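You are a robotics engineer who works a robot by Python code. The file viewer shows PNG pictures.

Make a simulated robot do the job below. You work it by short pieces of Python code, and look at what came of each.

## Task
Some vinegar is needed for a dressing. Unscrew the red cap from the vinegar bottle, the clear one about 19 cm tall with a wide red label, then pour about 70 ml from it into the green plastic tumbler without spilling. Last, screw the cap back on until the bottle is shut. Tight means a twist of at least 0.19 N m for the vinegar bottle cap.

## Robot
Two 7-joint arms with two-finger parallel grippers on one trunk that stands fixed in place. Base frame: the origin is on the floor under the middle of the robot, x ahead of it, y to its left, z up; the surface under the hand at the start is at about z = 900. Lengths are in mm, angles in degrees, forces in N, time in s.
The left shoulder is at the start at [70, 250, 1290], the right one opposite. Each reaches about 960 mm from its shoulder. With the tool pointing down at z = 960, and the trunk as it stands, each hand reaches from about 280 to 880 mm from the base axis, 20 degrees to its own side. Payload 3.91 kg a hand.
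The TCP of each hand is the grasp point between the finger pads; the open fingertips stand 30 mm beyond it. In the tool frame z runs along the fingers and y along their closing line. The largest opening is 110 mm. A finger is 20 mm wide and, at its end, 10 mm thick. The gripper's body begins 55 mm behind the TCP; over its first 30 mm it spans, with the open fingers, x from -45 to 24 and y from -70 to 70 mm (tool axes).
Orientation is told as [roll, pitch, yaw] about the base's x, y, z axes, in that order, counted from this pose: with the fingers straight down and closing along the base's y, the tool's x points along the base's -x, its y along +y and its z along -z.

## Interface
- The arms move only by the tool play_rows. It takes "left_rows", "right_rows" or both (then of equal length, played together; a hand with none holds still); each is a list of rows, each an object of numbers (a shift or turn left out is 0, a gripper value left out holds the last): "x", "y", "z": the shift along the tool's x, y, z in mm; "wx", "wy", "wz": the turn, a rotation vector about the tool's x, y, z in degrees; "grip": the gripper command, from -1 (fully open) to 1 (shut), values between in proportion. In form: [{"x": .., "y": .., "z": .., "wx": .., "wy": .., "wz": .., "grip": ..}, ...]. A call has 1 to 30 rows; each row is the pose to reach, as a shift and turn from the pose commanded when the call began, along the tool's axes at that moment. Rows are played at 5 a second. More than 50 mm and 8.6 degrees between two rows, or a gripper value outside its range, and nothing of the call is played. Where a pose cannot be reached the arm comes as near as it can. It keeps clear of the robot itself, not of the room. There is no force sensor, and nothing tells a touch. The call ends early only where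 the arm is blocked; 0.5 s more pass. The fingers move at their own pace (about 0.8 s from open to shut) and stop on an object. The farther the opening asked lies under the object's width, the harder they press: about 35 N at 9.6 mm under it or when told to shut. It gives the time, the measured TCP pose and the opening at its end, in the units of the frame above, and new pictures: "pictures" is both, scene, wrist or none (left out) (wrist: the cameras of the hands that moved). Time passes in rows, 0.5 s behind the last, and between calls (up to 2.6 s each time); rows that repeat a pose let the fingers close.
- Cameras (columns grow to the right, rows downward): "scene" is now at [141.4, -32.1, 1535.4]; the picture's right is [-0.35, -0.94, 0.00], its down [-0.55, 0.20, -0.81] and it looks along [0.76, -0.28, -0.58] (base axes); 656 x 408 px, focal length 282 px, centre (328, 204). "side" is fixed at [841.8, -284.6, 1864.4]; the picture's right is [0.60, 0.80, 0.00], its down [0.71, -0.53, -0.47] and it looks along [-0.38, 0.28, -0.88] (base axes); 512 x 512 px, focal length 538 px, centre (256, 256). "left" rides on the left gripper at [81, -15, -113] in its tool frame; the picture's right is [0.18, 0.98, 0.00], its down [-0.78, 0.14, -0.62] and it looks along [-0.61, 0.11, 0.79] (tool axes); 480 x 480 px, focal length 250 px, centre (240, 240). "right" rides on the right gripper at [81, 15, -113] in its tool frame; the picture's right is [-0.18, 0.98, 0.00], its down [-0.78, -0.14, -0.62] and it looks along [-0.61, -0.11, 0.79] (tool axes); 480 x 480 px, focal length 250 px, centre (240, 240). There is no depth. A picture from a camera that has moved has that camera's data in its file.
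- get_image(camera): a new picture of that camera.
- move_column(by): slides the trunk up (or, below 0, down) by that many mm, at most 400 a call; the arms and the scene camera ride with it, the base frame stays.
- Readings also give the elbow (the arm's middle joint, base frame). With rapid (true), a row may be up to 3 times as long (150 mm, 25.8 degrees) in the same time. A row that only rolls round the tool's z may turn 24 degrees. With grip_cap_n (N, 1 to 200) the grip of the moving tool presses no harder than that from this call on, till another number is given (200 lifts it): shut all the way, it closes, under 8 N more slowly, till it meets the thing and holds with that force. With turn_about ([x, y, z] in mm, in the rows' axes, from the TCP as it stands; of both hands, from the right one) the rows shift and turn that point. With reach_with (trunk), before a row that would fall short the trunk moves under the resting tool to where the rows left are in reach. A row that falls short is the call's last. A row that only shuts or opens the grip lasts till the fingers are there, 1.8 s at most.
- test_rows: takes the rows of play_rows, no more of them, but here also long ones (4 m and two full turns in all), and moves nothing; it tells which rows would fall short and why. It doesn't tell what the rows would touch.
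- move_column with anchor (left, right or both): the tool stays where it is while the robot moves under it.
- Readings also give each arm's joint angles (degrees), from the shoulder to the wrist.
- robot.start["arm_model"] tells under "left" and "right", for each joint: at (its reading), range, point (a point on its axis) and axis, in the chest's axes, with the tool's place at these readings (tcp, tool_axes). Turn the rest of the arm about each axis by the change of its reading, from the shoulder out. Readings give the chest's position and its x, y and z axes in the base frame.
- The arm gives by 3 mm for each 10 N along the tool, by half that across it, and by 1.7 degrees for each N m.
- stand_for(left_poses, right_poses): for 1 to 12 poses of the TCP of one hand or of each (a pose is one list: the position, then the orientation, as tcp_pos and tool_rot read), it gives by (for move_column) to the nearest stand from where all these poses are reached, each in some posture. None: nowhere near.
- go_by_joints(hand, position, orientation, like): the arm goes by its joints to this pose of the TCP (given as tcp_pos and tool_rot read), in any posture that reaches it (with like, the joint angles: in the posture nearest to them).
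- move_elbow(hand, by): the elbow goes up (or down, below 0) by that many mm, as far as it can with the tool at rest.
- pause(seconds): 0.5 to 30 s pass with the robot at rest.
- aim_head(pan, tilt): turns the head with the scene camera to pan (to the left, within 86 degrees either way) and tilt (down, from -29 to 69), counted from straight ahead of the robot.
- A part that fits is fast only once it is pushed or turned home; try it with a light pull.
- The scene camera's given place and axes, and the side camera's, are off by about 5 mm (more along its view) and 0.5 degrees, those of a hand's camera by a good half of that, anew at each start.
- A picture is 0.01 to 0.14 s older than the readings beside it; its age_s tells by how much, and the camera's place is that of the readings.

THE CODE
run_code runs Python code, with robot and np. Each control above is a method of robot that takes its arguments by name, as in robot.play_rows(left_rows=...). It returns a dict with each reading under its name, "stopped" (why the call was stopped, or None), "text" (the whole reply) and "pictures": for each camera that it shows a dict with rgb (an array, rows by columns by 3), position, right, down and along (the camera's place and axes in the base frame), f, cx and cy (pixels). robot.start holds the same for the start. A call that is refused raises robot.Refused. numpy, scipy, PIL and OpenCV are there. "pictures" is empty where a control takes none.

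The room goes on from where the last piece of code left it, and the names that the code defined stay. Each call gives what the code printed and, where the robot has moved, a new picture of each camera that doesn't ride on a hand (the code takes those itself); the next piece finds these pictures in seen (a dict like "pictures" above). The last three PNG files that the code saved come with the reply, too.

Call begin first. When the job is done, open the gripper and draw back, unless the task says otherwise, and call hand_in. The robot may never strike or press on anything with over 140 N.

Request:
begin()

```text
The code runs in /workdir/runs/start0.
clock: 0.0
left_tcp_pos: [479.9, 142.2, 1341.7]
left_tool_rot: [0.0, 0.1, 0.0]
left_opening: 109.8
left_joint angles: [110.2, 37.4, -76.3, 108.3, 114.4, -108.5, 76.8]
left_elbow: [377.0, 479.2, 1407.7]
right_tcp_pos: [636.3, -273.6, 1259.3]
right_tool_rot: [0.0, 0.0, 0.1]
right_opening: 109.8
right_joint angles: [90.1, 41.3, -65.3, 87.3, -91.3, 114.6, -134.2]
right_elbow: [383.2, -501.6, 1297.6]
trunk travel left (down, up): [-725.0, 215.0]
chest position: [5.4, -0.4, 1288.7]
chest axes: [[1.0, 0.0, -0.0042], [0.0, 1.0, 0.0003], [0.0042, -0.0003, 1.0]]
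head pan, tilt: [-20.4, 35.4]
at 0 s; pictures: scene, side
```

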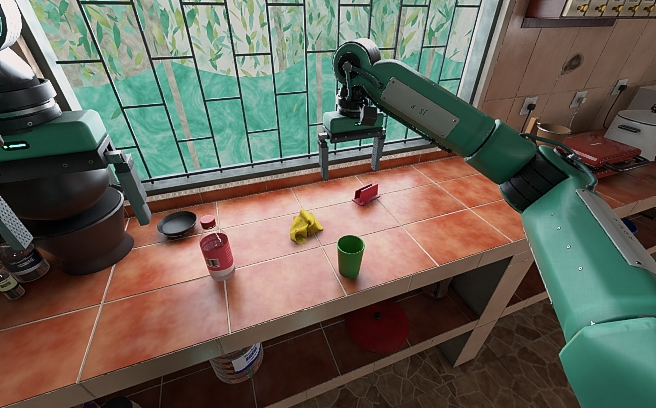

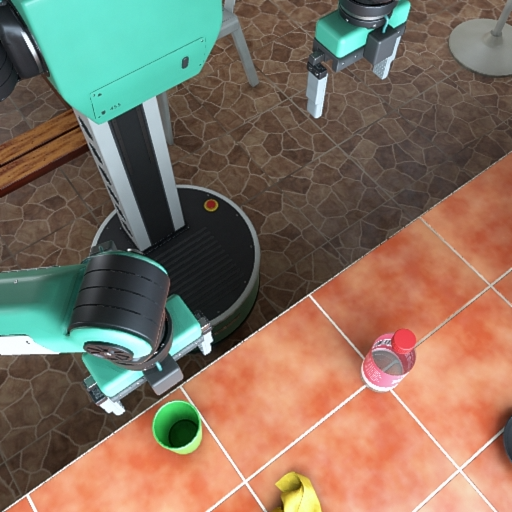

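```python
import numpy as np, cv2, json
from PIL import Image
s=robot.start
for k,v in s.items():
    if k not in ('pictures',): print(k, v)
for k,p in s['pictures'].items():
    print(k,{a:b for a,b in p.items() if a!='rgb'})
def save(p,name,crop=None,sc=2):
    im=Image.fromarray(np.asarray(p['rgb']).astype(np.uint8))
    if crop: im=im.crop(crop)
    im=im.resize((int(im.width*sc),int(im.height*sc)),Image.LANCZOS)
    im.save(name)
save(s['pictures']['scene'],'a.png',(150,170,410,310),5)
save(s['pictures']['side'],'b.png',(120,290,450,490),4)
r=robot.get_image(camera='right'); print(r.keys()); 
```

```text
stopped None
text clock: 0.0
left_tcp_pos: [479.9, 142.2, 1341.7]
left_tool_rot: [0.0, 0.1, 0.0]
left_opening: 109.8
left_joint angles: [110.2, 37.4, -76.3, 108.3, 114.4, -108.5, 76.8]
left_elbow: [377.0, 479.2, 1407.7]
right_tcp_pos: [636.3, -273.6, 1259.3]
right_tool_rot: [0.0, 0.0, 0.1]
right_opening: 109.8
right_joint angles: [90.1, 41.3, -65.3, 87.3, -91.3, 114.6, -134.2]
right_elbow: [383.2, -501.6, 1297.6]
trunk travel left (down, up): [-725.0, 215.0]
chest position: [5.4, -0.4, 1288.7]
chest axes: [[1.0, 0.0, -0.0042], [0.0, 1.0, 0.0003], [0.0042, -0.0003, 1.0]]
head pan, tilt: [-20.4, 35.4]
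clock 0.0
left_tcp_pos [479.9, 142.2, 1341.7]
left_tool_rot [0.0, 0.1, 0.0]
left_opening 109.8
left_joint angles [110.2, 37.4, -76.3, 108.3, 114.4, -108.5, 76.8]
left_elbow [377.0, 479.2, 1407.7]
right_tcp_pos [636.3, -273.6, 1259.3]
right_tool_rot [0.0, 0.0, 0.1]
right_opening 109.8
right_joint angles [90.1, 41.3, -65.3, 87.3, -91.3, 114.6, -134.2]
right_elbow [383.2, -501.6, 1297.6]
trunk travel left (down, up) [-725.0, 215.0]
chest position [5.4, -0.4, 1288.7]
chest axes [[1.0, 0.0, -0.0042], [0.0, 1.0, 0.0003], [0.0042, -0.0003, 1.0]]
head pan, tilt [-20.4, 35.4]
arm_model {'left': {'at': [110.2, 37.43, -76.32, 108.27, 114.42, -108.5, 76.85], 'range': [[-66.0, 170.0], [-23.0, 147.0], [-147.0, 147.0], [2.0, 144.0], [-164.0, 164.0], [-115.0, 115.0], [-172.0, 172.0]], 'point': [[64.6, 174.8, 0.6], [64.6, 250.4, 0.5], [153.9, 323.3, 33.8], [371.7, 478.1, 119.9], [414.1, 375.5, 165.7], [467.9, 143.2, 246.1], [468.2, 143.2, 191.1]], 'axis': [[0.0, -1.0, 0.0003], [-0.3491, 0.0003, 0.9371], [-0.7442, -0.6078, -0.2771], [0.4739, -0.1881, -0.8603], [-0.2137, 0.9231, -0.3196], [-0.9738, -0.2275, -0.0061], [-0.0064, 0.0009, 1.0]], 'slides': [False, False, False, False, False, False, False], 'tcp': [469.1, 143.1, 56.1], 'tool_axes': [[-1.0, 0.0, -0.0064], [0.0, 1.0, -0.0009], [0.0064, -0.0009, -1.0]]}, 'right': {'at': [90.1, 41.28, -65.31, 87.34, -91.3, 114.61, -134.24], 'range': [[-66.0, 170.0], [-23.0, 147.0], [-147.0, 147.0], [2.0, 144.0], [-164.0, 164.0], [-115.0, 115.0], [-172.0, 172.0]], 'point': [[64.6, -174.0, 0.7], [64.6, -249.6, 0.7], [154.8, -328.8, 1.2], [377.2, -499.8, 10.9], [466.4, -436.5, 60.5], [625.2, -272.6, 166.3], [625.6, -272.6, 111.3]], 'axis': [[0.0, -1.0, 0.0003], [0.0058, -0.0003, -1.0], [0.7515, -0.6597, 0.0046], [-0.2809, -0.3137, 0.907], [0.6312, 0.6515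, 0.4208], [-0.7164, 0.6977, -0.0056], [0.0074, -0.0005, -1.0]], 'slides': [False, False, False, False, False, False, False], 'tcp': [626.6, -272.7, -23.7], 'tool_axes': [[-1.0, 0.0, -0.0074], [0.0, 1.0, -0.0005], [0.0074, -0.0005, -1.0]]}}
scene {'position': array([ 141.4,  -32.1, 1535.4]), 'right': array([-0.3479, -0.9375,  0.0011]), 'down': array([-0.5461,  0.2017, -0.8131]), 'along': array([ 0.762 , -0.2835, -0.5822]), 'f': 281.8, 'cx': 328.0, 'cy': 204.0, 'age_s': 0.03}
right {'position': array([ 557. , -259.9, 1372.6]), 'right': array([ 0.179 ,  0.9839, -0.0014]), 'down': array([ 0.7759, -0.1402,  0.615 ]), 'along': array([ 0.605 , -0.1111, -0.7885]), 'f': 250.0, 'cx': 240.0, 'cy': 240.0, 'age_s': 0.032}
left {'position': array([ 400.1,  127.4, 1454.9]), 'right': array([-1.774e-01,  9.841e-01, -5.000e-04]), 'down': array([0.7772, 0.1404, 0.6134]), 'along': array([ 0.6038,  0.1083, -0.7898]), 'f': 250.0, 'cx': 240.0, 'cy': 240.0, 'age_s': 0.047}
side {'position': array([ 841.8, -284.6, 1864.4]), 'right': array([0.5955, 0.8033, 0.    ]), 'down': array([ 0.7096, -0.5261, -0.4687]), 'along': array([-0.3765,  0.2791, -0.8834]), 'f': 537.9, 'cx': 256.0, 'cy': 256.0, 'age_s': 0.042}
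dict_keys(['stopped', 'text', 'taken', 'pictures'])
at 0 s; pictures: a.png, b.png
```

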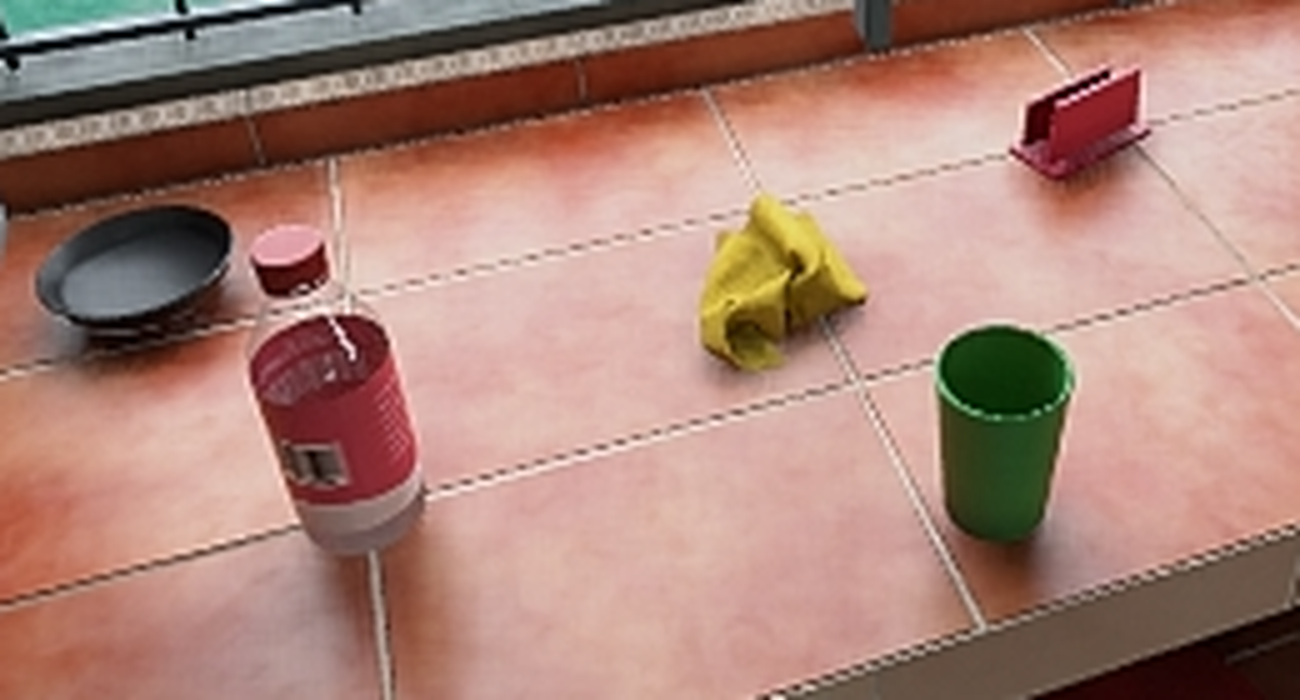

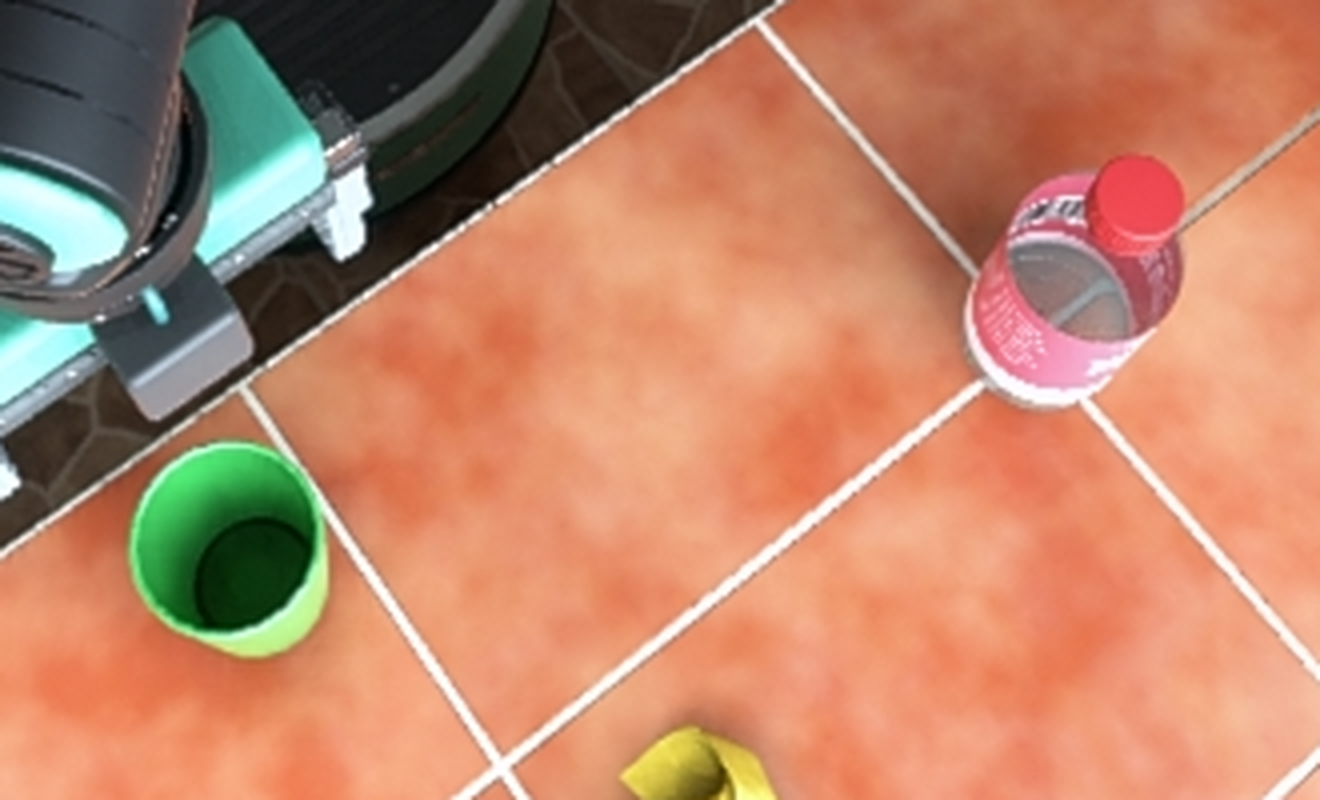

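```python
from scipy.spatial.transform import Rotation as Rot
np.set_printoptions(precision=1,suppress=True)
def ray(p,u,v):
    d=np.array(p['along'])+np.array(p['right'])*(u-p['cx'])/p['f']+np.array(p['down'])*(v-p['cy'])/p['f']
    return np.array(p['position'],float),d/np.linalg.norm(d)
def onz(p,u,v,z):
    o,d=ray(p,u,v); return o+d*(z-o[2])/d[2]
def tri(*obs):
    A=np.zeros((3,3));b=np.zeros(3)
    rs=[ray(*o) for o in obs]
    for o,d in rs:
        M=np.eye(3)-np.outer(d,d);A+=M;b+=M@o
    x=np.linalg.solve(A,b)
    return x,[round(float(np.linalg.norm((np.eye(3)-np.outer(d,d))@(x-o))),1) for o,d in rs]
def proj(p,X):
    X=np.asarray(X,float)-np.array(p['position'])
    z=X@np.array(p['along'])
    return np.stack([p['cx']+p['f']*(X@np.array(p['right']))/z,p['cy']+p['f']*(X@np.array(p['down']))/z],-1)
P=s['pictures']
sc,sd=P['scene'],P['side']
print('cap',tri((sc,150+289/5,170+245/5),(sd,120+1141/4,290+199/4)))
print('cup top',tri((sc,150+1005/5,170+372/5),(sd,120+228/4,290+541/4)))
print('cross',tri((sc,150+861/5,170+382/5),(sd,120+502/4,290+768/4)))
print('edge',tri((sc,150+981/5,170+629/5),(sd,120+245/4,290+385/4)))
print('cloth',onz(sc,306,232,900),'plate',onz(sc,177,226,900), 'pot',onz(sc,90,255,900))
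save(P['left'],'a.png');save(P['right'],'b.png')
```

```text
cap (array([ 760.9,   55.6, 1094.5]), [1.9, 1.9])
cup top (array([ 641.2, -286.6, 1002. ]), [1.8, 1.8])
cross (array([ 761.9, -245.1,  898.4]), [1.7, 1.7])
edge (array([ 563.8, -243.8,  897.4]), [2.1, 2.1])
cloth [ 845.6 -214.4  900. ] plate [1032.   198.6  900. ] pot [974.1 441.9 900. ]
at 0 s; pictures: a.png, b.png
```

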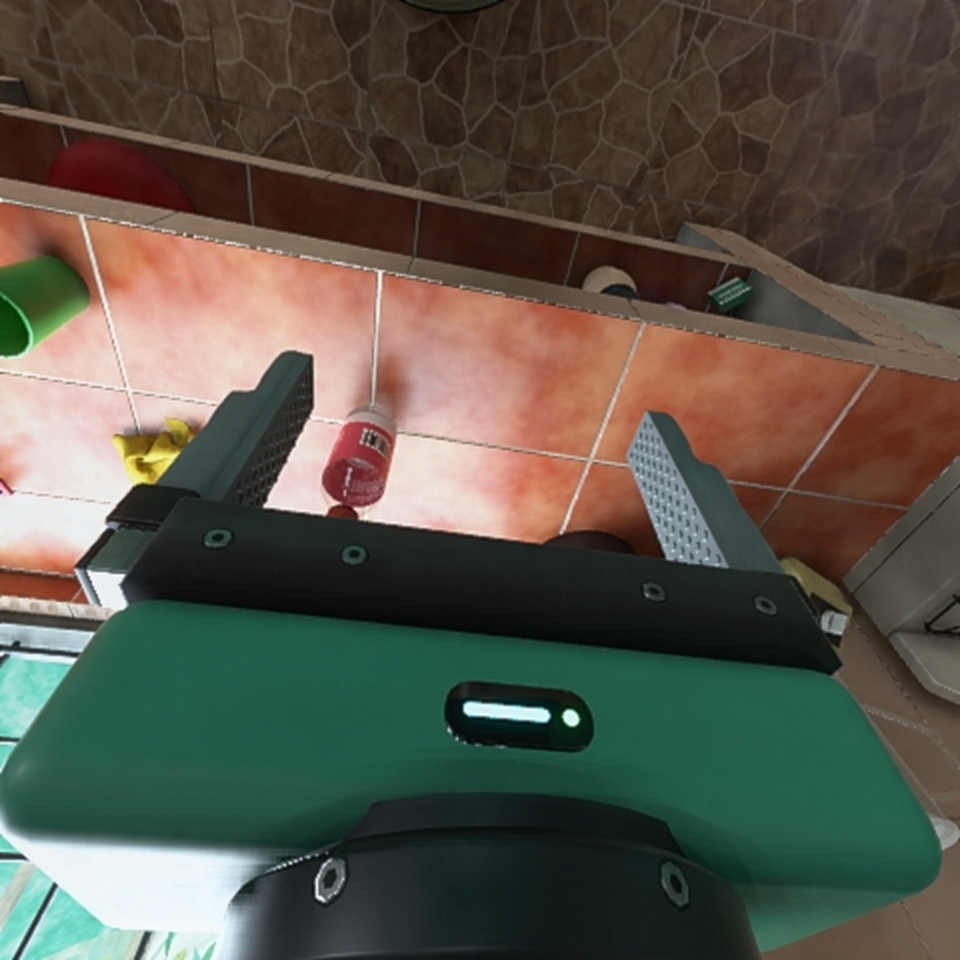

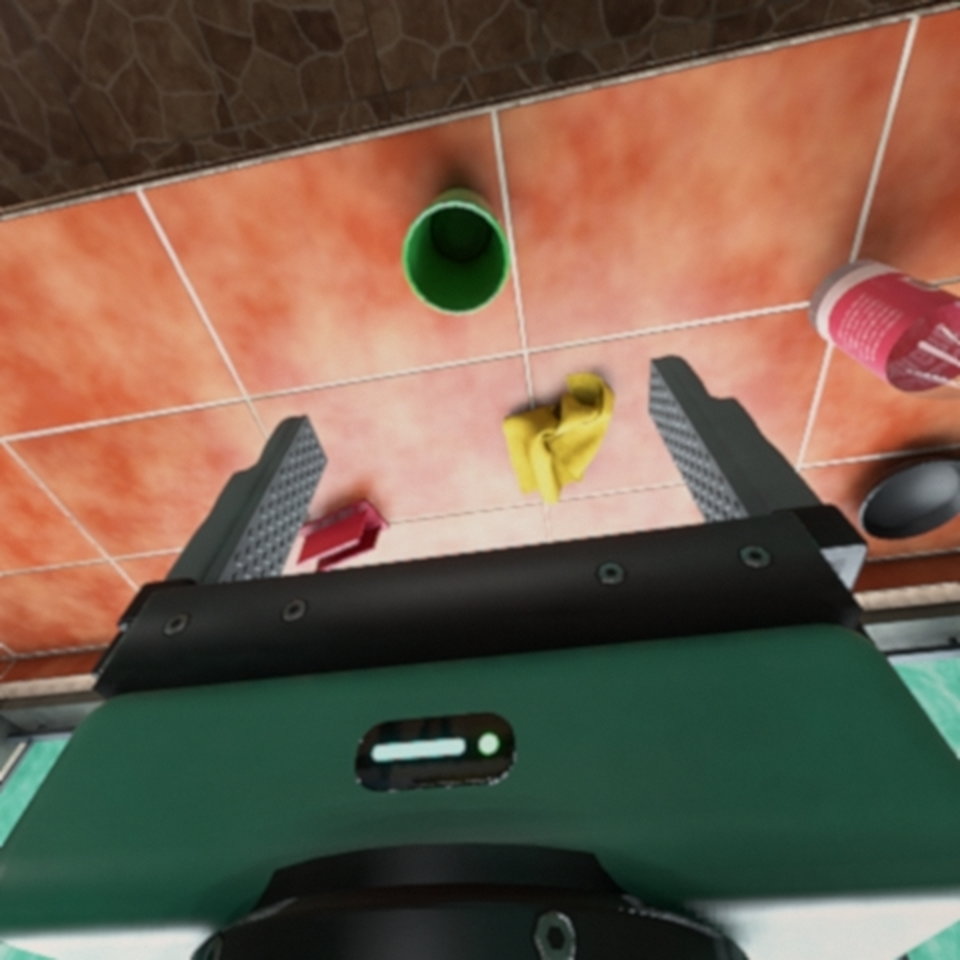

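```python
from scipy.optimize import least_squares
R0=np.diag([-1.,1,-1])
def rpy2R(r): return Rot.from_euler('xyz',r,degrees=True).as_matrix()@R0
def R2rpy(R): return Rot.from_matrix(R@R0.T).as_euler('xyz',degrees=True)
def Rax(a,deg):
    a=np.array(a,float);a/=np.linalg.norm(a);return Rot.from_rotvec(a*np.radians(deg)).as_matrix()
def Rz(d): return Rax([0,0,1],d)
AM=s['arm_model']
last=dict(s)
def fk(h,q,chest=None):
    m=AM[h]; R=np.eye(3);t=np.zeros(3);pts=[]
    for i in range(7):
        p=np.array(m['point'][i]);pts.append(R@p+t)
        Ri=Rax(m['axis'][i],q[i]-m['at'][i])
        t=t+R@(p-Ri@p);R=R@Ri
    tcp=R@np.array(m['tcp'])+t;Rt=R@np.array(m['tool_axes']).T
    C=np.array(last['chest axes']).T;c=np.array(last['chest position'] if chest is None else chest)
    return C@tcp+c,C@Rt,[C@p+c for p in pts]
def ik(h,p,R,q0,w=0.02,chest=None):
    rg=np.array(AM[h]['range'])
    def f(q):
        a,B,_=fk(h,q,chest)
        return np.r_[a-p,Rot.from_matrix(B@R.T).as_rotvec()*300,w*(q-q0)]
    r=least_squares(f,np.clip(q0,rg[:,0]+1,rg[:,1]-1),bounds=(rg[:,0],rg[:,1]))
    return r.x,np.linalg.norm(r.fun[:6])
for h in ('left','right'): print(fk(h,s[h+'_joint angles'])[0])
def sideR(yaw,pitch=0):
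    # camera on top, tool z horizontal toward yaw, pitched down by pitch
    z=np.array([1.,0,0]);x=np.array([0,0,1.]);y=np.cross(z,x)
    return Rz(yaw)@Rax([0,1,0],pitch)@np.stack([x,y,z],1)
rng=np.random.default_rng(0)
def iks(h,p,R,n=14,chest=None):
    rg=np.array(AM[h]['range']);out=[]
    for i in range(n):
        q0=rg[:,0]+(rg[:,1]-rg[:,0])*rng.uniform(.15,.85,7)
        q,e=ik(h,np.array(p,float),R,q0,w=0.005,chest=chest)
        if e<1: out.append(q);print(q,'elbow',fk(h,q,chest)[2][3])
    return out
print('right side'); iks('right',[760,56,975],sideR(25))
print('left cap'); iks('left',[760,56,1105],rpy2R([0,0,0]))
print(robot.stand_for(left_poses=[[760,56,1105,0,0,0],[760,56,1200,0,0,0]],right_poses=[[760,56,975]+list(R2rpy(sideR(25)))]))
```

```text
[ 474.6  142.4 1342.9]
[ 632.1 -273.4 1262.3]
right side
[  82.7    4.8 -132.2   72.1  -29.8  -57.3  -36. ] elbow [ 464.9 -268.6 1225. ]
[  21.7  -23.    -3.    72.1 -131.2   16.5  -68.2] elbow [224.2 -92.7 954.6]
[  29.    -1.9  -34.7   72.1  -36.1  -11.3 -129.8] elbow [ 277.8 -225.4  947.6]
[ 45.1  11.3 -67.1  72.1 -52.4 -28.5 -81.4] elbow [ 356.  -310.6 1015.3]
[  23.1  -14.5  -15.1   72.1 -149.4   10.4  -37.1] elbow [ 239.1 -144.9  941.5]
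[  21.7  -23.    -3.    72.1 -131.2   16.5  -68.2] elbow [224.2 -92.7 954.6]
[  34.4    4.4  -46.9   72.1  -50.   -17.6 -103.5] elbow [ 307.1 -266.   966.6]
[ 50.7  13.1 -76.6  72.1 -50.8 -33.3 -74. ] elbow [ 377.8 -321.9 1043.1]
[ 46.8  12.  -69.9  72.1 -52.1 -29.9 -79.1] elbow [ 362.6 -314.6 1023.3]
[  25.5   -8.   -24.7   72.1   -4.3   -8.5 -172. ] elbow [ 256.2 -185.9  940.3]
[  22.9  -15.3  -14.    72.1 -146.5   10.8  -41.2] elbow [ 237.3 -139.9  942.2]
[  23.7  -12.6  -17.9   72.1 -157.5    9.4  -26.1] elbow [ 243.5 -156.7  940.3]
[ 47.2  12.1 -70.6  72.1 -51.9 -30.3 -78.5] elbow [ 364.3 -315.5 1025.4]
[ 21.7 -23.   -3.   72.1  48.8 -16.5 111.8] elbow [224.2 -92.7 954.6]
left cap
[ 100.6    5.7 -115.    49.3  -66.1   79.5 -141. ] elbow [ 464.5  271.8 1354.4]
[  72.9    0.3  -43.3   49.2   44.2 -109.5   33.2] elbow [ 456.6  238.1 1185.1]
[  67.6   -8.1  -20.9   49.2   18.  -115.    23.4] elbow [ 442.3  186.5 1155.9]
[ 86.6   7.6 -80.7  49.2  81.7 -94.5  41. ] elbow [ 468.6  283.4 1268.9]
[  94.9    7.5 -100.7   49.3  -79.7   85.6 -139.1] elbow [ 468.   283.  1319.6]
[  66.2  -20.9    8.7   49.3  162.   115.  -172. ] elbow [ 420.7  109.9 1155.8]
[  67.6   -8.1  -20.9   49.2   17.9 -115.    23.4] elbow [ 442.3  186.5 1155.9]
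[  67.6   -8.1  -20.9   49.2   18.  -115.    23.4] elbow [ 442.3  186.5 1155.9]
solution.py:74: UserWarning: Gimbal lock detected. Setting third angle to zero since it is not possible to uniquely determine all angles.
{'stopped': None, 'text': 'by: 0.0', 'by': 0.0, 'pictures': {}}
at 0 s; pictures: scene, side
```

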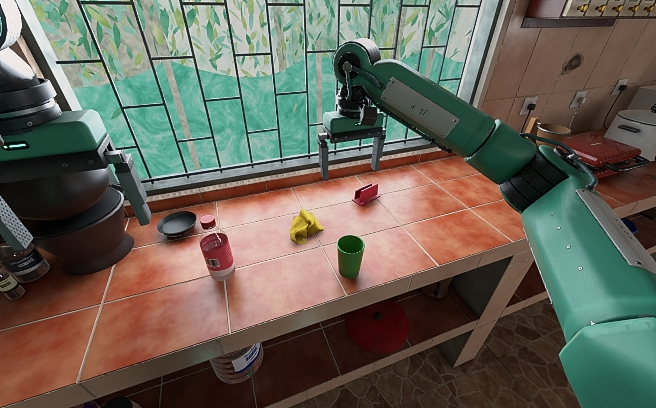

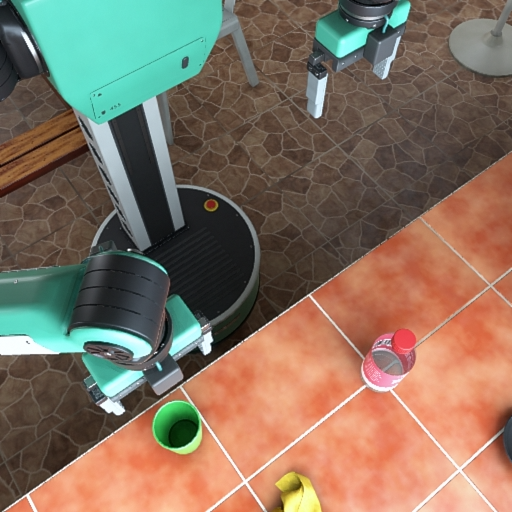

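```python
import warnings; warnings.filterwarnings('ignore')
cmd={h:[np.array(s[h+'_tcp_pos'],float),rpy2R(s[h+'_tool_rot'])] for h in ('left','right')}
def meas(h): return np.array(last[h+'_tcp_pos'],float),rpy2R(last[h+'_tool_rot'])
def upd(r):
    for k,v in r.items():
        if k!='pictures': last[k]=v
def rel(h,p,R):
    p0,Rr=cmd[h]; d=Rr.T@(np.asarray(p,float)-p0); w=np.degrees(Rot.from_matrix(Rr.T@R).as_rotvec())
    return dict(x=float(d[0]),y=float(d[1]),z=float(d[2]),wx=float(w[0]),wy=float(w[1]),wz=float(w[2]))
def rep(h):
    p,R=meas(h); e=p-cmd[h][0]; w=np.degrees(Rot.from_matrix(R@cmd[h][1].T).as_rotvec())
    print(h,'t',last['clock'],'pos',p,'err',e,'rerr',np.round(w,2).tolist(),'open',last[h+'_opening'],'q',last[h+'_joint angles'],'elb',last[h+'_elbow'])
def play(h,poses,grip=None,quiet=False,**kw):
    r=None
    for i in range(0,len(poses),30):
        ch=poses[i:i+30]; rows=[rel(h,*x[:2]) for x in ch]
        for x,row in zip(ch,rows):
            if len(x)>2: row['grip']=x[2]
            elif grip is not None: row['grip']=grip
        r=robot.play_rows(**{h+'_rows':rows},**kw); upd(r)
        cmd[h]=[np.array(ch[-1][0],float),ch[-1][1]]
        if r['stopped']:
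            print('STOPPED',r['stopped']);print(r['text']);rep(h);raise RuntimeError('stopped')
    if not quiet: rep(h)
    return r
def interp(a,b,step=30,ang=6,ease=True):
    pa,Ra=a;pb,Rb=b;pa=np.asarray(pa,float);pb=np.asarray(pb,float)
    w=Rot.from_matrix(Rb@Ra.T).as_rotvec()
    n=max(np.linalg.norm(pb-pa)/step,np.degrees(np.linalg.norm(w))/ang)
    n=max(1,int(np.ceil(n*(1.5 if ease else 1))))
    ts=np.arange(1,n+1)/n
    if ease: ts=3*ts**2-2*ts**3
    return [(pa+(pb-pa)*t,Rot.from_rotvec(w*t).as_matrix()@Ra) for t in ts]
def move(h,p=None,R=None,step=40,ang=8,ease=True,**kw):
    p=cmd[h][0] if p is None else p;R=cmd[h][1] if R is None else R
    return play(h,interp(cmd[h],(p,R),step,ang,ease),**kw)
def test(h,p,R):
    r=robot.test_rows(**{h+'_rows':[rel(h,p,R)]});print(r['text'])
def img(c):
    r=robot.get_image(camera=c);return r['pictures'][c]
def grip(h,g,**kw):
    return play(h,[(cmd[h][0],cmd[h][1],g)],**kw)
move('right',[700,-295,1100],rpy2R([0,0,0]))
c1=img('right');save(c1,'a.png',(120,0,360,240),4)
```

```text
right t 2.6 pos [ 699.1 -294.9 1102.3] err [-0.9  0.1  2.3] rerr [0.0, 0.0, 0.1] open 109.8 q [85.7, 40.9, -82.1, 77.5, -94.4, 94.1, -143.7] elb [387.3, -498.4, 1270.8]
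at 3 s; pictures: scene, side, a.png
```

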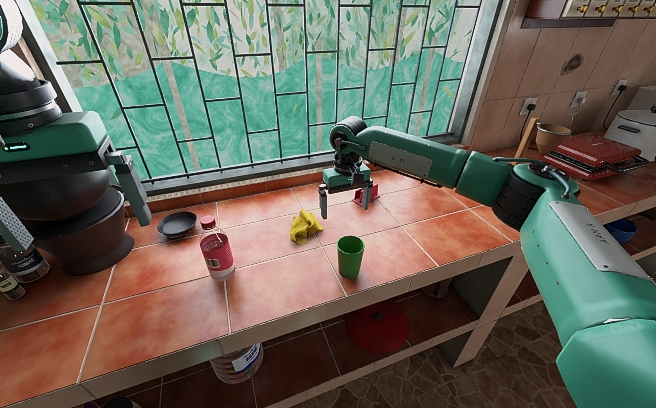

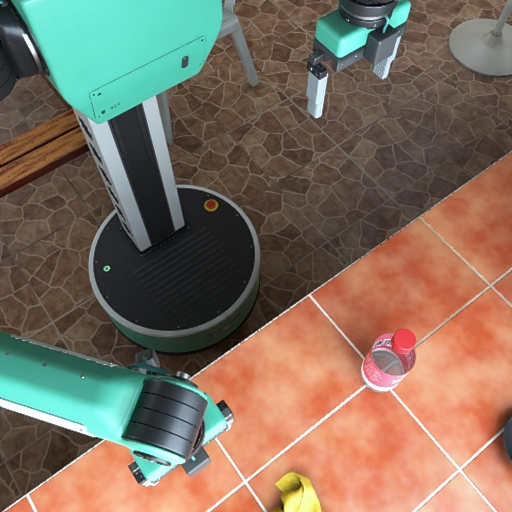

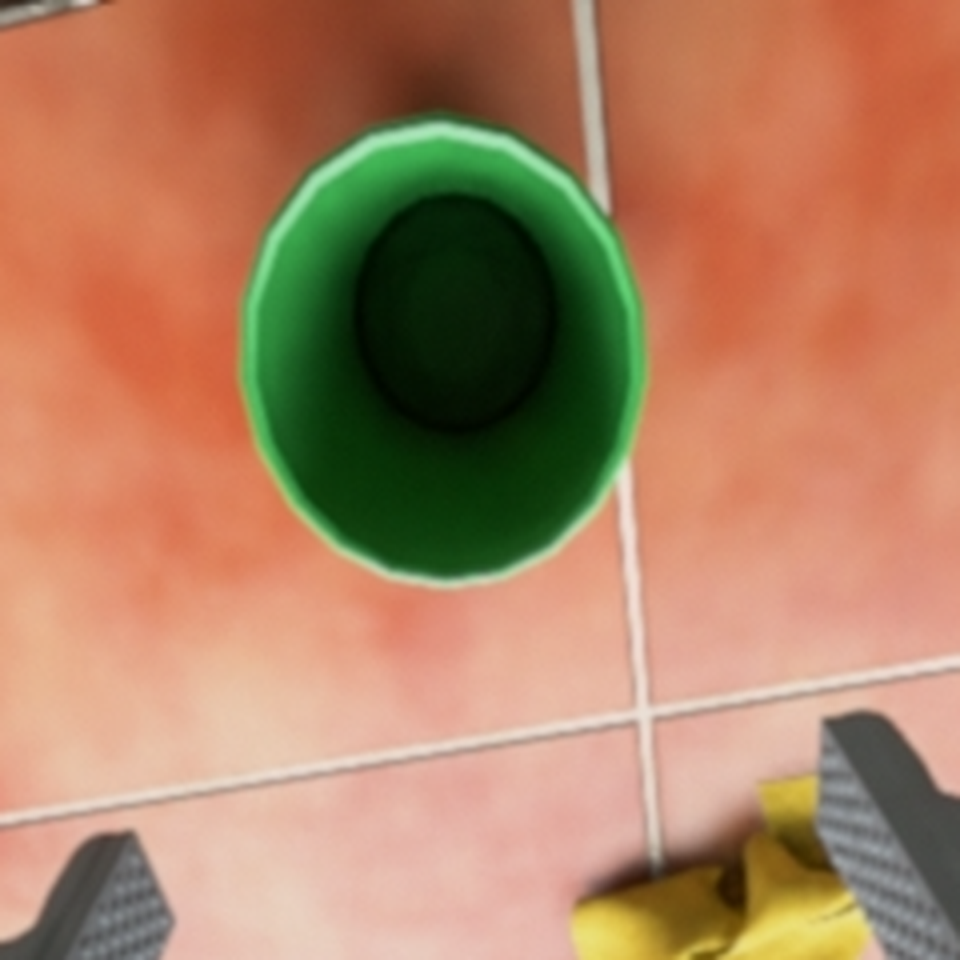

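```python
robot.pause(seconds=0.5); c1=img('right')
move('right',[645,-295,1080],rpy2R([0,0,0]));upd(robot.pause(seconds=0.5));rep('right')
c2=img('right');save(c2,'a.png',(120,30,360,270),4)
move('right',[680,-240,1080],rpy2R([0,0,0]));upd(robot.pause(seconds=0.5));rep('right')
c3=img('right');save(c3,'b.png',(40,0,280,240),4)
save(c1,'c.png',(120,0,360,240),4)
```

```text
right t 4.2 pos [ 643.9 -293.6 1082.4] err [-1.1  1.4  2.4] rerr [0.0, -0.1, 0.1] open 109.8 q [83.1, 47.2, -82.2, 90.6, -94.8, 92.6, -137.1] elb [353.5, -528.4, 1258.6]
right t 4.7 pos [ 643.9 -293.6 1082.6] err [-1.1  1.4  2.6] rerr [0.0, 0.0, 0.1] open 109.8 q [83.1, 47.2, -82.2, 90.5, -94.8, 92.7, -137.1] elb [353.5, -528.4, 1258.6]
right t 5.7 pos [ 679.2 -238.7 1081.4] err [-0.8  1.3  1.4] rerr [-0.0, 0.1, 0.1] open 109.8 q [83.7, 38.2, -82.4, 82.8, -95.5, 93.0, -135.8] elb [396.6, -483.3, 1256.9]
right t 6.2 pos [ 679.6 -238.9 1081.1] err [-0.4  1.1  1.1] rerr [0.0, 0.0, 0.1] open 109.8 q [83.6, 38.2, -82.4, 82.8, -95.5, 92.9, -135.9] elb [396.6, -483.3, 1256.9]
at 6 s; pictures: scene, side, a.png, b.png, c.png
```

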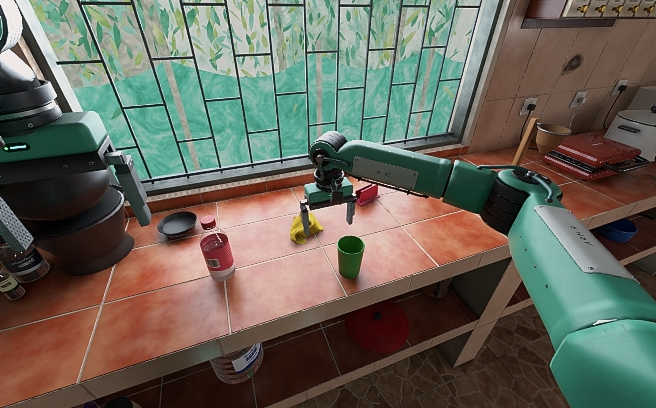

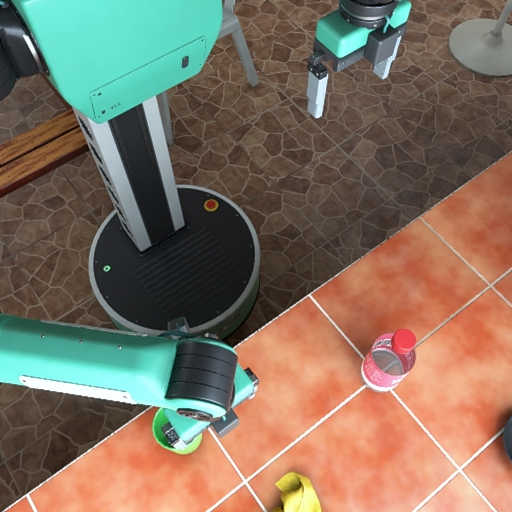

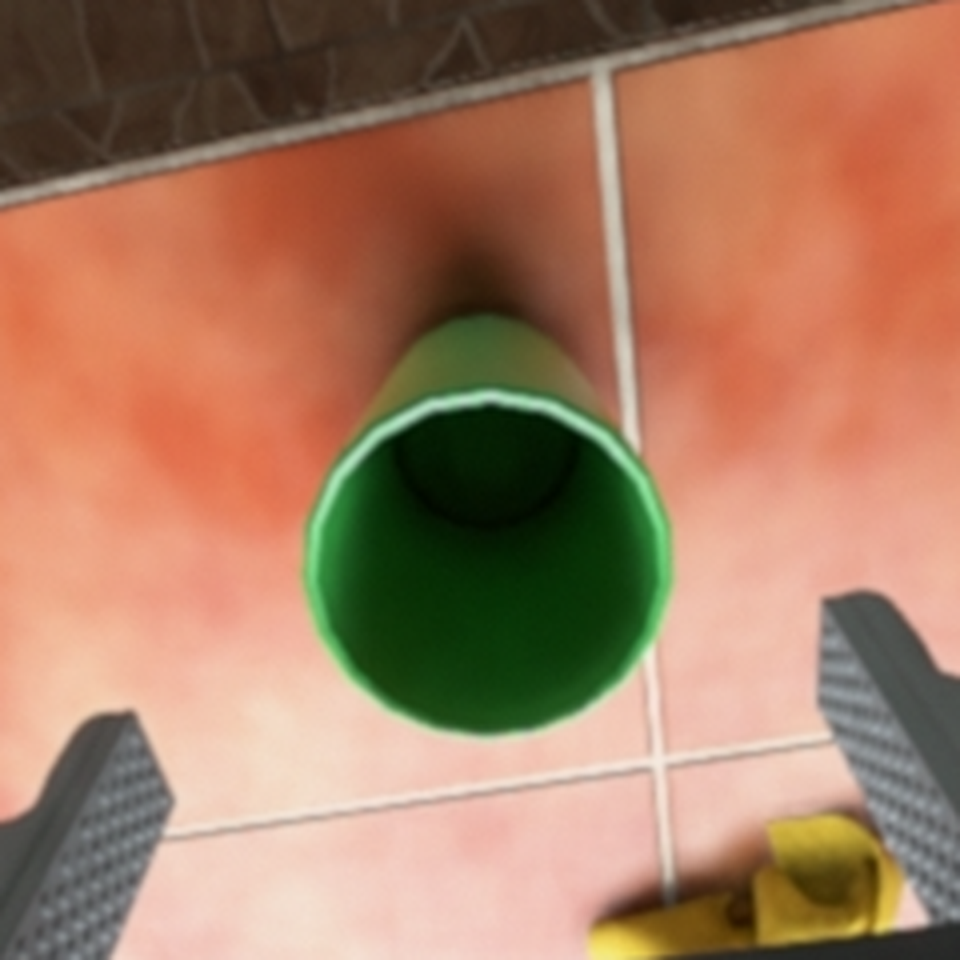

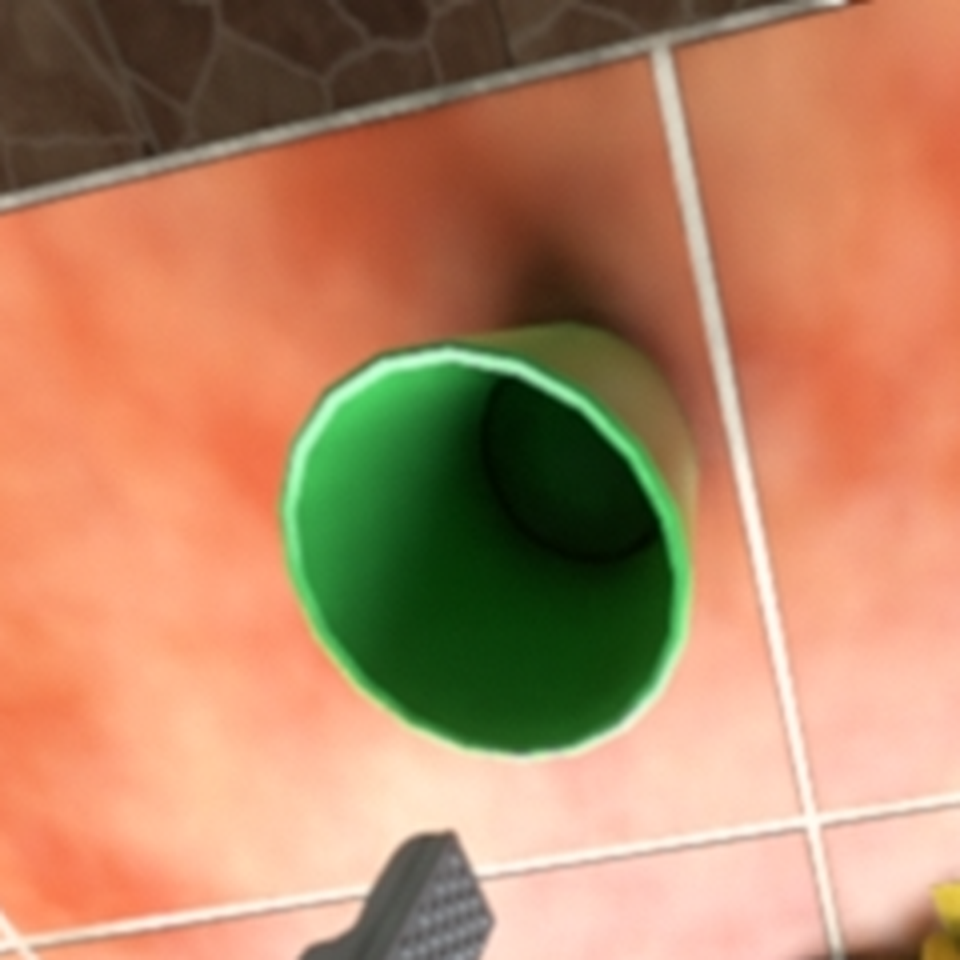

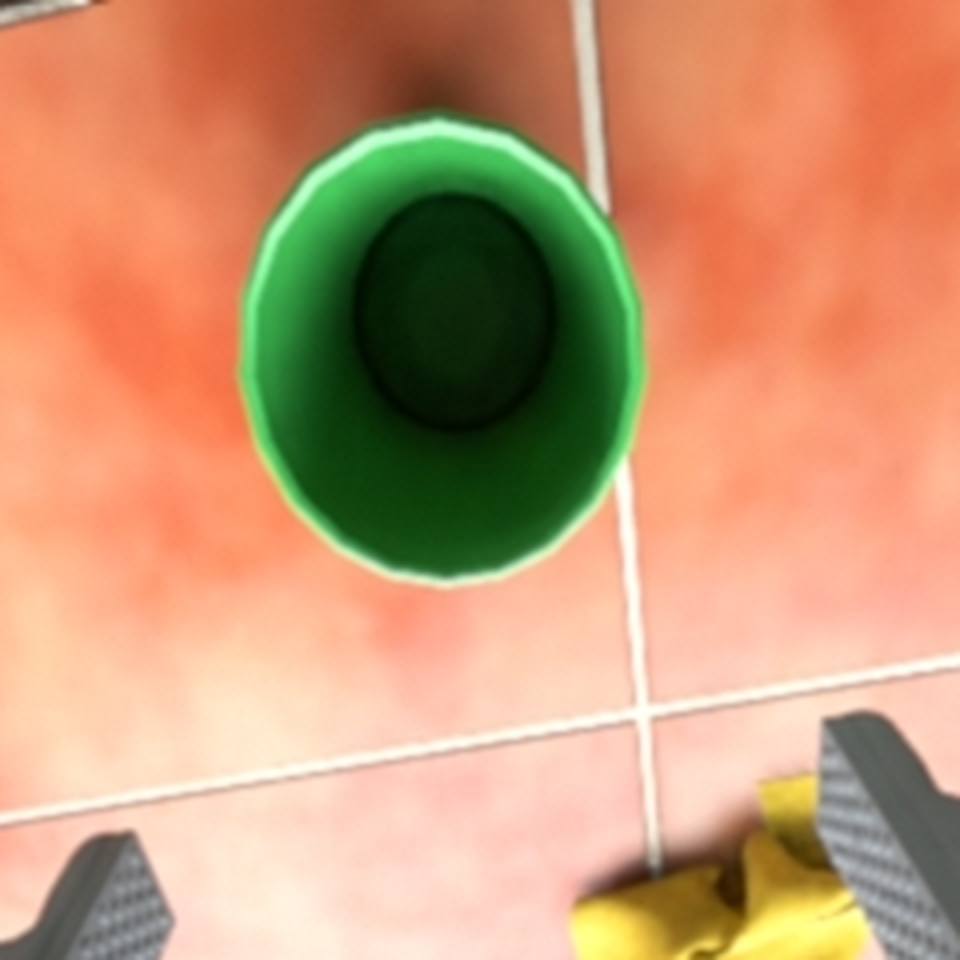

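```python
def cpts(pts,crop,sc): return [(crop[0]+u/sc-0.0,crop[1]+v/sc-0.0) for u,v in pts]
def fitcirc(obs,x0,fix=None):
    def f(x):
        x=x.copy()
        if fix:
            for k,v in fix.items(): x[k]=v
        out=[]
        for p,pts in obs:
            for u,v in pts:
                X=onz(p,u,v,x[2]); out.append(np.hypot(X[0]-x[0],X[1]-x[1])-x[3])
        return out
    r=least_squares(f,np.array(x0,float)); x=r.x
    if fix:
        for k,v in fix.items(): x[k]=v
    return x,round(float(np.std(r.fun)),2)
k1,k2,k3=(120,0),(120,30),(40,0)
rim_out=[(c1,cpts([(438,110),(240,360),(647,360),(448,589),(300,181),(577,172),(332,548),(560,551)],k1,4)),
 (c2,cpts([(488,388),(304,565),(674,565),(488,738),(360,430),(617,430),(365,700),(615,697)],k2,4)),
 (c3,cpts([(447,342),(280,510),(693,590),(525,759),(318,392),(590,398),(356,695),(630,730)],k3,4))]
rim_in=[(c1,cpts([(438,137),(259,360),(628,360),(448,577)],k1,4)),(c2,cpts([(488,405),(321,565),(657,565),(488,730)],k2,4)),(c3,cpts([(447,363),(299,510),(674,590),(525,750)],k3,4))]
flo=[(c1,cpts([(455,194),(357,315),(554,315),(456,433),(385,230),(524,227),(388,400),(527,398)],k1,4)),
 (c2,cpts([(487,527),(396,445),(578,450),(425,500),(552,500)],k2,4)),
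 (c3,cpts([(483,430),(595,561),(510,512),(650,545),(497,382)],k3,4))]
print(fitcirc(rim_out,[641,-287,1002,37]),fitcirc(rim_in,[641,-287,1002,35]),fitcirc(flo,[641,-287,905,27]))
print('cross',tri((c1,120+643/4,713/4),(c2,120+657/4,30+764/4),(c3,40+813/4,822/4)))
print('edge',tri((c2,120+600/4,30+68/4),(c3,40+661/4,44/4)))
move('right',[600,-200,1200])
test('right',[600,-30,1130],sideR(30))
```

```text
(array([ 646.4, -292.5, 1004.6,   37.6]), 0.68) (array([ 646.6, -292.5, 1004.4,   34.4]), 0.69) (array([ 646.6, -292.4,  901.9,   26.5]), 0.64)
cross (array([ 767.9, -252.1,  899.9]), [0.3, 0.6, 0.6])
edge (array([ 570.3, -251.2,  900.7]), [0.1, 0.1])
right t 7.8 pos [ 599.  -198.3 1202.4] err [-1.   1.7  2.4] rerr [0.0, 0.0, 0.1] open 109.8 q [91.7, 40.3, -77.6, 98.1, -86.9, 103.1, -121.8] elb [386.8, -492.2, 1307.2]
every row is in reach
at 8 s; pictures: scene, side
```

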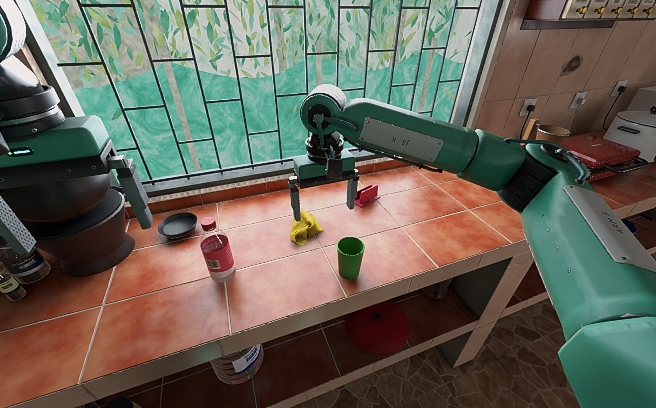

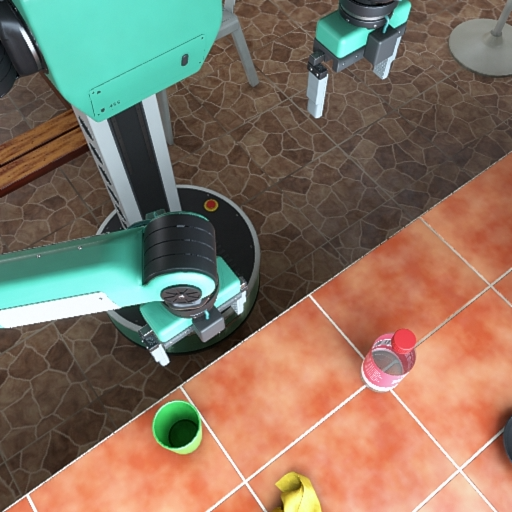

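```python
def pourR(yaw,th): return sideR(yaw)@Rax([0,0,1],-th)
for q0 in ([60,15,-90,72,-45,-42,-60],[60,15,-90,72,135,42,120]):
    q=np.array(q0,float);print()
    for p,R in [([620,-25,1100],sideR(30)),([620,-25,980],sideR(30)),([766,50,980],sideR(30)),([700,-150,1130],sideR(15)),([646,-380,1000],sideR(0)),([646,-400,1000],pourR(0,50)),([646,-412,1040],pourR(0,80)),([646,-412,1060],pourR(0,105))]:
        q,e=ik('right',np.array(p,float),R,q);print(p,q,round(e,1),fk('right',q)[2][3])
```

```text
[620, -25, 1100] [ 68.3  37.1 -96.1 114.6 -31.9 -51.2 -77.5] 0.0 [ 377.6 -475.4 1170.1]
[620, -25, 980] [ 58.   33.5 -99.5 102.5 -50.2 -49.8 -65.1] 0.0 [ 361.4 -454.2 1109.4]
[766, 50, 980] [ 62.8  15.5 -95.8  71.1 -51.6 -36.3 -54.6] 0.0 [ 417.4 -337.4 1113.8]
[700, -150, 1130] [ 75.5  45.4 -97.3 109.5 -25.9 -52.7 -73.6] 0.0 [ 355.6 -521.1 1218.2]
[646, -380, 1000] [  62.8   64.2 -103.   104.8  -48.8  -56.2  -50.4] 0.0 [ 239.2 -601.6 1202.9]
[646, -400, 1000] [  69.3   65.1 -111.2  103.7  -49.7  -56.6  -95.6] 0.0 [ 241.6 -605.  1222.1]
[646, -412, 1040] [  77.    68.5 -115.2  107.3  -46.7  -54.1 -127. ] 0.0 [ 228.1 -615.6 1249.5]
[646, -412, 1060] [  82.4   69.4 -118.9  109.2  -44.4  -53.7 -153. ] 0.0 [ 225.6 -618.1 1264.2]

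[620, -25, 1100] [ 68.3  37.1 -96.1 114.6 148.1  51.2 102.4] 0.0 [ 377.6 -475.4 1170.1]
[620, -25, 980] [ 58.   33.5 -99.5 102.5 129.8  49.8 114.9] 0.0 [ 361.4 -454.2 1109.4]
[766, 50, 980] [ 62.8  15.5 -95.8  71.1 128.4  36.3 125.4] 0.0 [ 417.3 -337.4 1113.8]
[700, -150, 1130] [ 75.5  45.4 -97.3 109.5 154.1  52.7 106.4] 0.0 [ 355.6 -521.1 1218.2]
[646, -380, 1000] [  62.8   64.2 -103.   104.8  131.2   56.2  129.6] 0.0 [ 239.2 -601.6 1202.9]
[646, -400, 1000] [  69.3   65.1 -111.2  103.7  130.3   56.6   84.4] 0.0 [ 241.6 -605.  1222.1]
[646, -412, 1040] [  77.    68.5 -115.2  107.3  133.3   54.1   53. ] 0.0 [ 228.  -615.6 1249.5]
[646, -412, 1060] [  82.4   69.4 -118.9  109.2  135.6   53.7   27. ] 0.0 [ 225.6 -618.2 1264.2]
at 8 s; pictures: none, as the robot has not moved
```

```python
def gj(h,p,R,like):
    r=robot.go_by_joints(hand=h,position=[float(v) for v in p],orientation=[float(v) for v in R2rpy(R)],like=[float(v) for v in like]);upd(r)
    cmd[h]=[np.array(p,float),R]
    if r['stopped']: print(r['text'])
    rep(h)
gj('right',[600,-60,1170],sideR(30),[72,40,-96,118,-25,-52,-82])
print(last['text'])
```

```text
right t 11.7 pos [ 599.5  -60.9 1170.7] err [-0.5 -0.9  0.7] rerr [-0.01, 0.1, 0.0] open 109.8 q [73.2, 44.6, -91.9, 125.0, -21.1, -51.3, -84.6] elb [356.6, -517.6, 1208.6]
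clock: 11.7
left_tcp_pos: [480.8, 143.0, 1341.1]
left_tool_rot: [0.0, 0.2, 0.0]
left_opening: 109.8
left_joint angles: [110.0, 37.5, -76.6, 108.4, 114.3, -108.2, 76.7]
left_elbow: [380.5, 479.6, 1409.0]
right_tcp_pos: [599.5, -60.9, 1170.7]
right_tool_rot: [-24.1, 89.9, -174.1]
right_opening: 109.8
right_joint angles: [73.2, 44.6, -91.9, 125.0, -21.1, -51.3, -84.6]
right_elbow: [356.6, -517.6, 1208.6]
trunk travel left (down, up): [-731.0, 209.0]
chest position: [4.7, -0.8, 1291.5]
chest axes: [[1.0, 0.0, -0.0037], [0.0, 1.0, 0.0002], [0.0037, -0.0002, 1.0]]
head pan, tilt: [-20.4, 35.4]
at 12 s; pictures: scene, side
```

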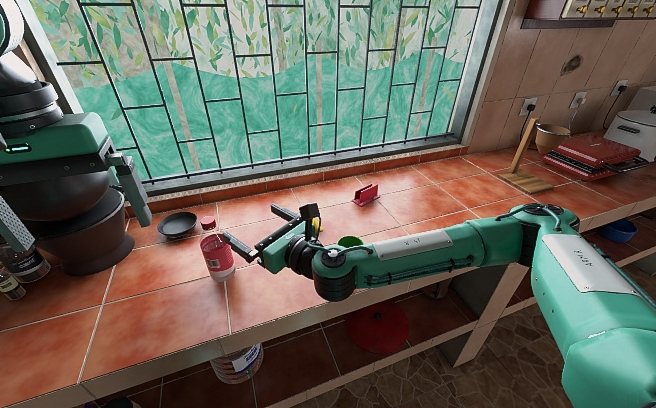

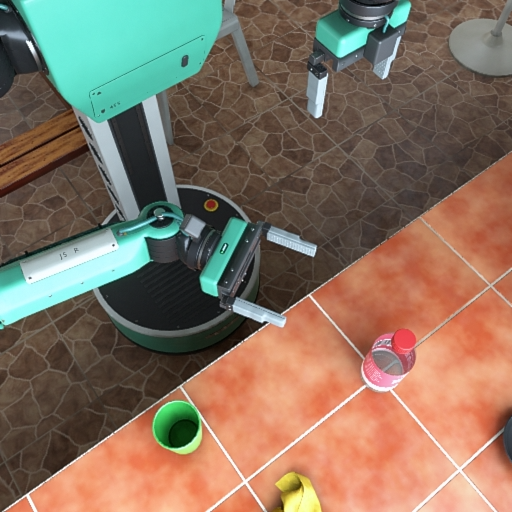

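```python
B=np.array([766,50.])
def dirv(y): return np.array([np.cos(np.radians(y)),np.sin(np.radians(y)),0])
move('right',np.r_[B,1040]-dirv(30)*130,sideR(30));upd(robot.pause(seconds=0.5))
b1=img('right');save(b1,'a.png',(80,0,400,320),3.5)
move('right',np.r_[B,1030]-dirv(30)*140,sideR(30,-18));upd(robot.pause(seconds=0.5))
b2=img('right');save(b2,'b.png',(80,0,400,320),3.5)
```

```text
right t 13.3 pos [ 653.3  -15.5 1043.1] err [-0.1 -0.5  3.1] rerr [-0.0, -0.0, 0.1] open 109.8 q [61.2, 33.3, -93.0, 104.3, -40.2, -45.7, -73.7] elb [371.6, -451.8, 1126.6]
right t 15.0 pos [ 645.9  -19.2 1030.5] err [1.1 0.8 0.5] rerr [0.05, 0.03, 0.01] open 109.8 q [51.8, 31.0, -89.4, 96.7, -73.8, -50.9, -53.2] elb [349.4, -437.8, 1077.6]
at 15 s; pictures: scene, side, a.png, b.png
```

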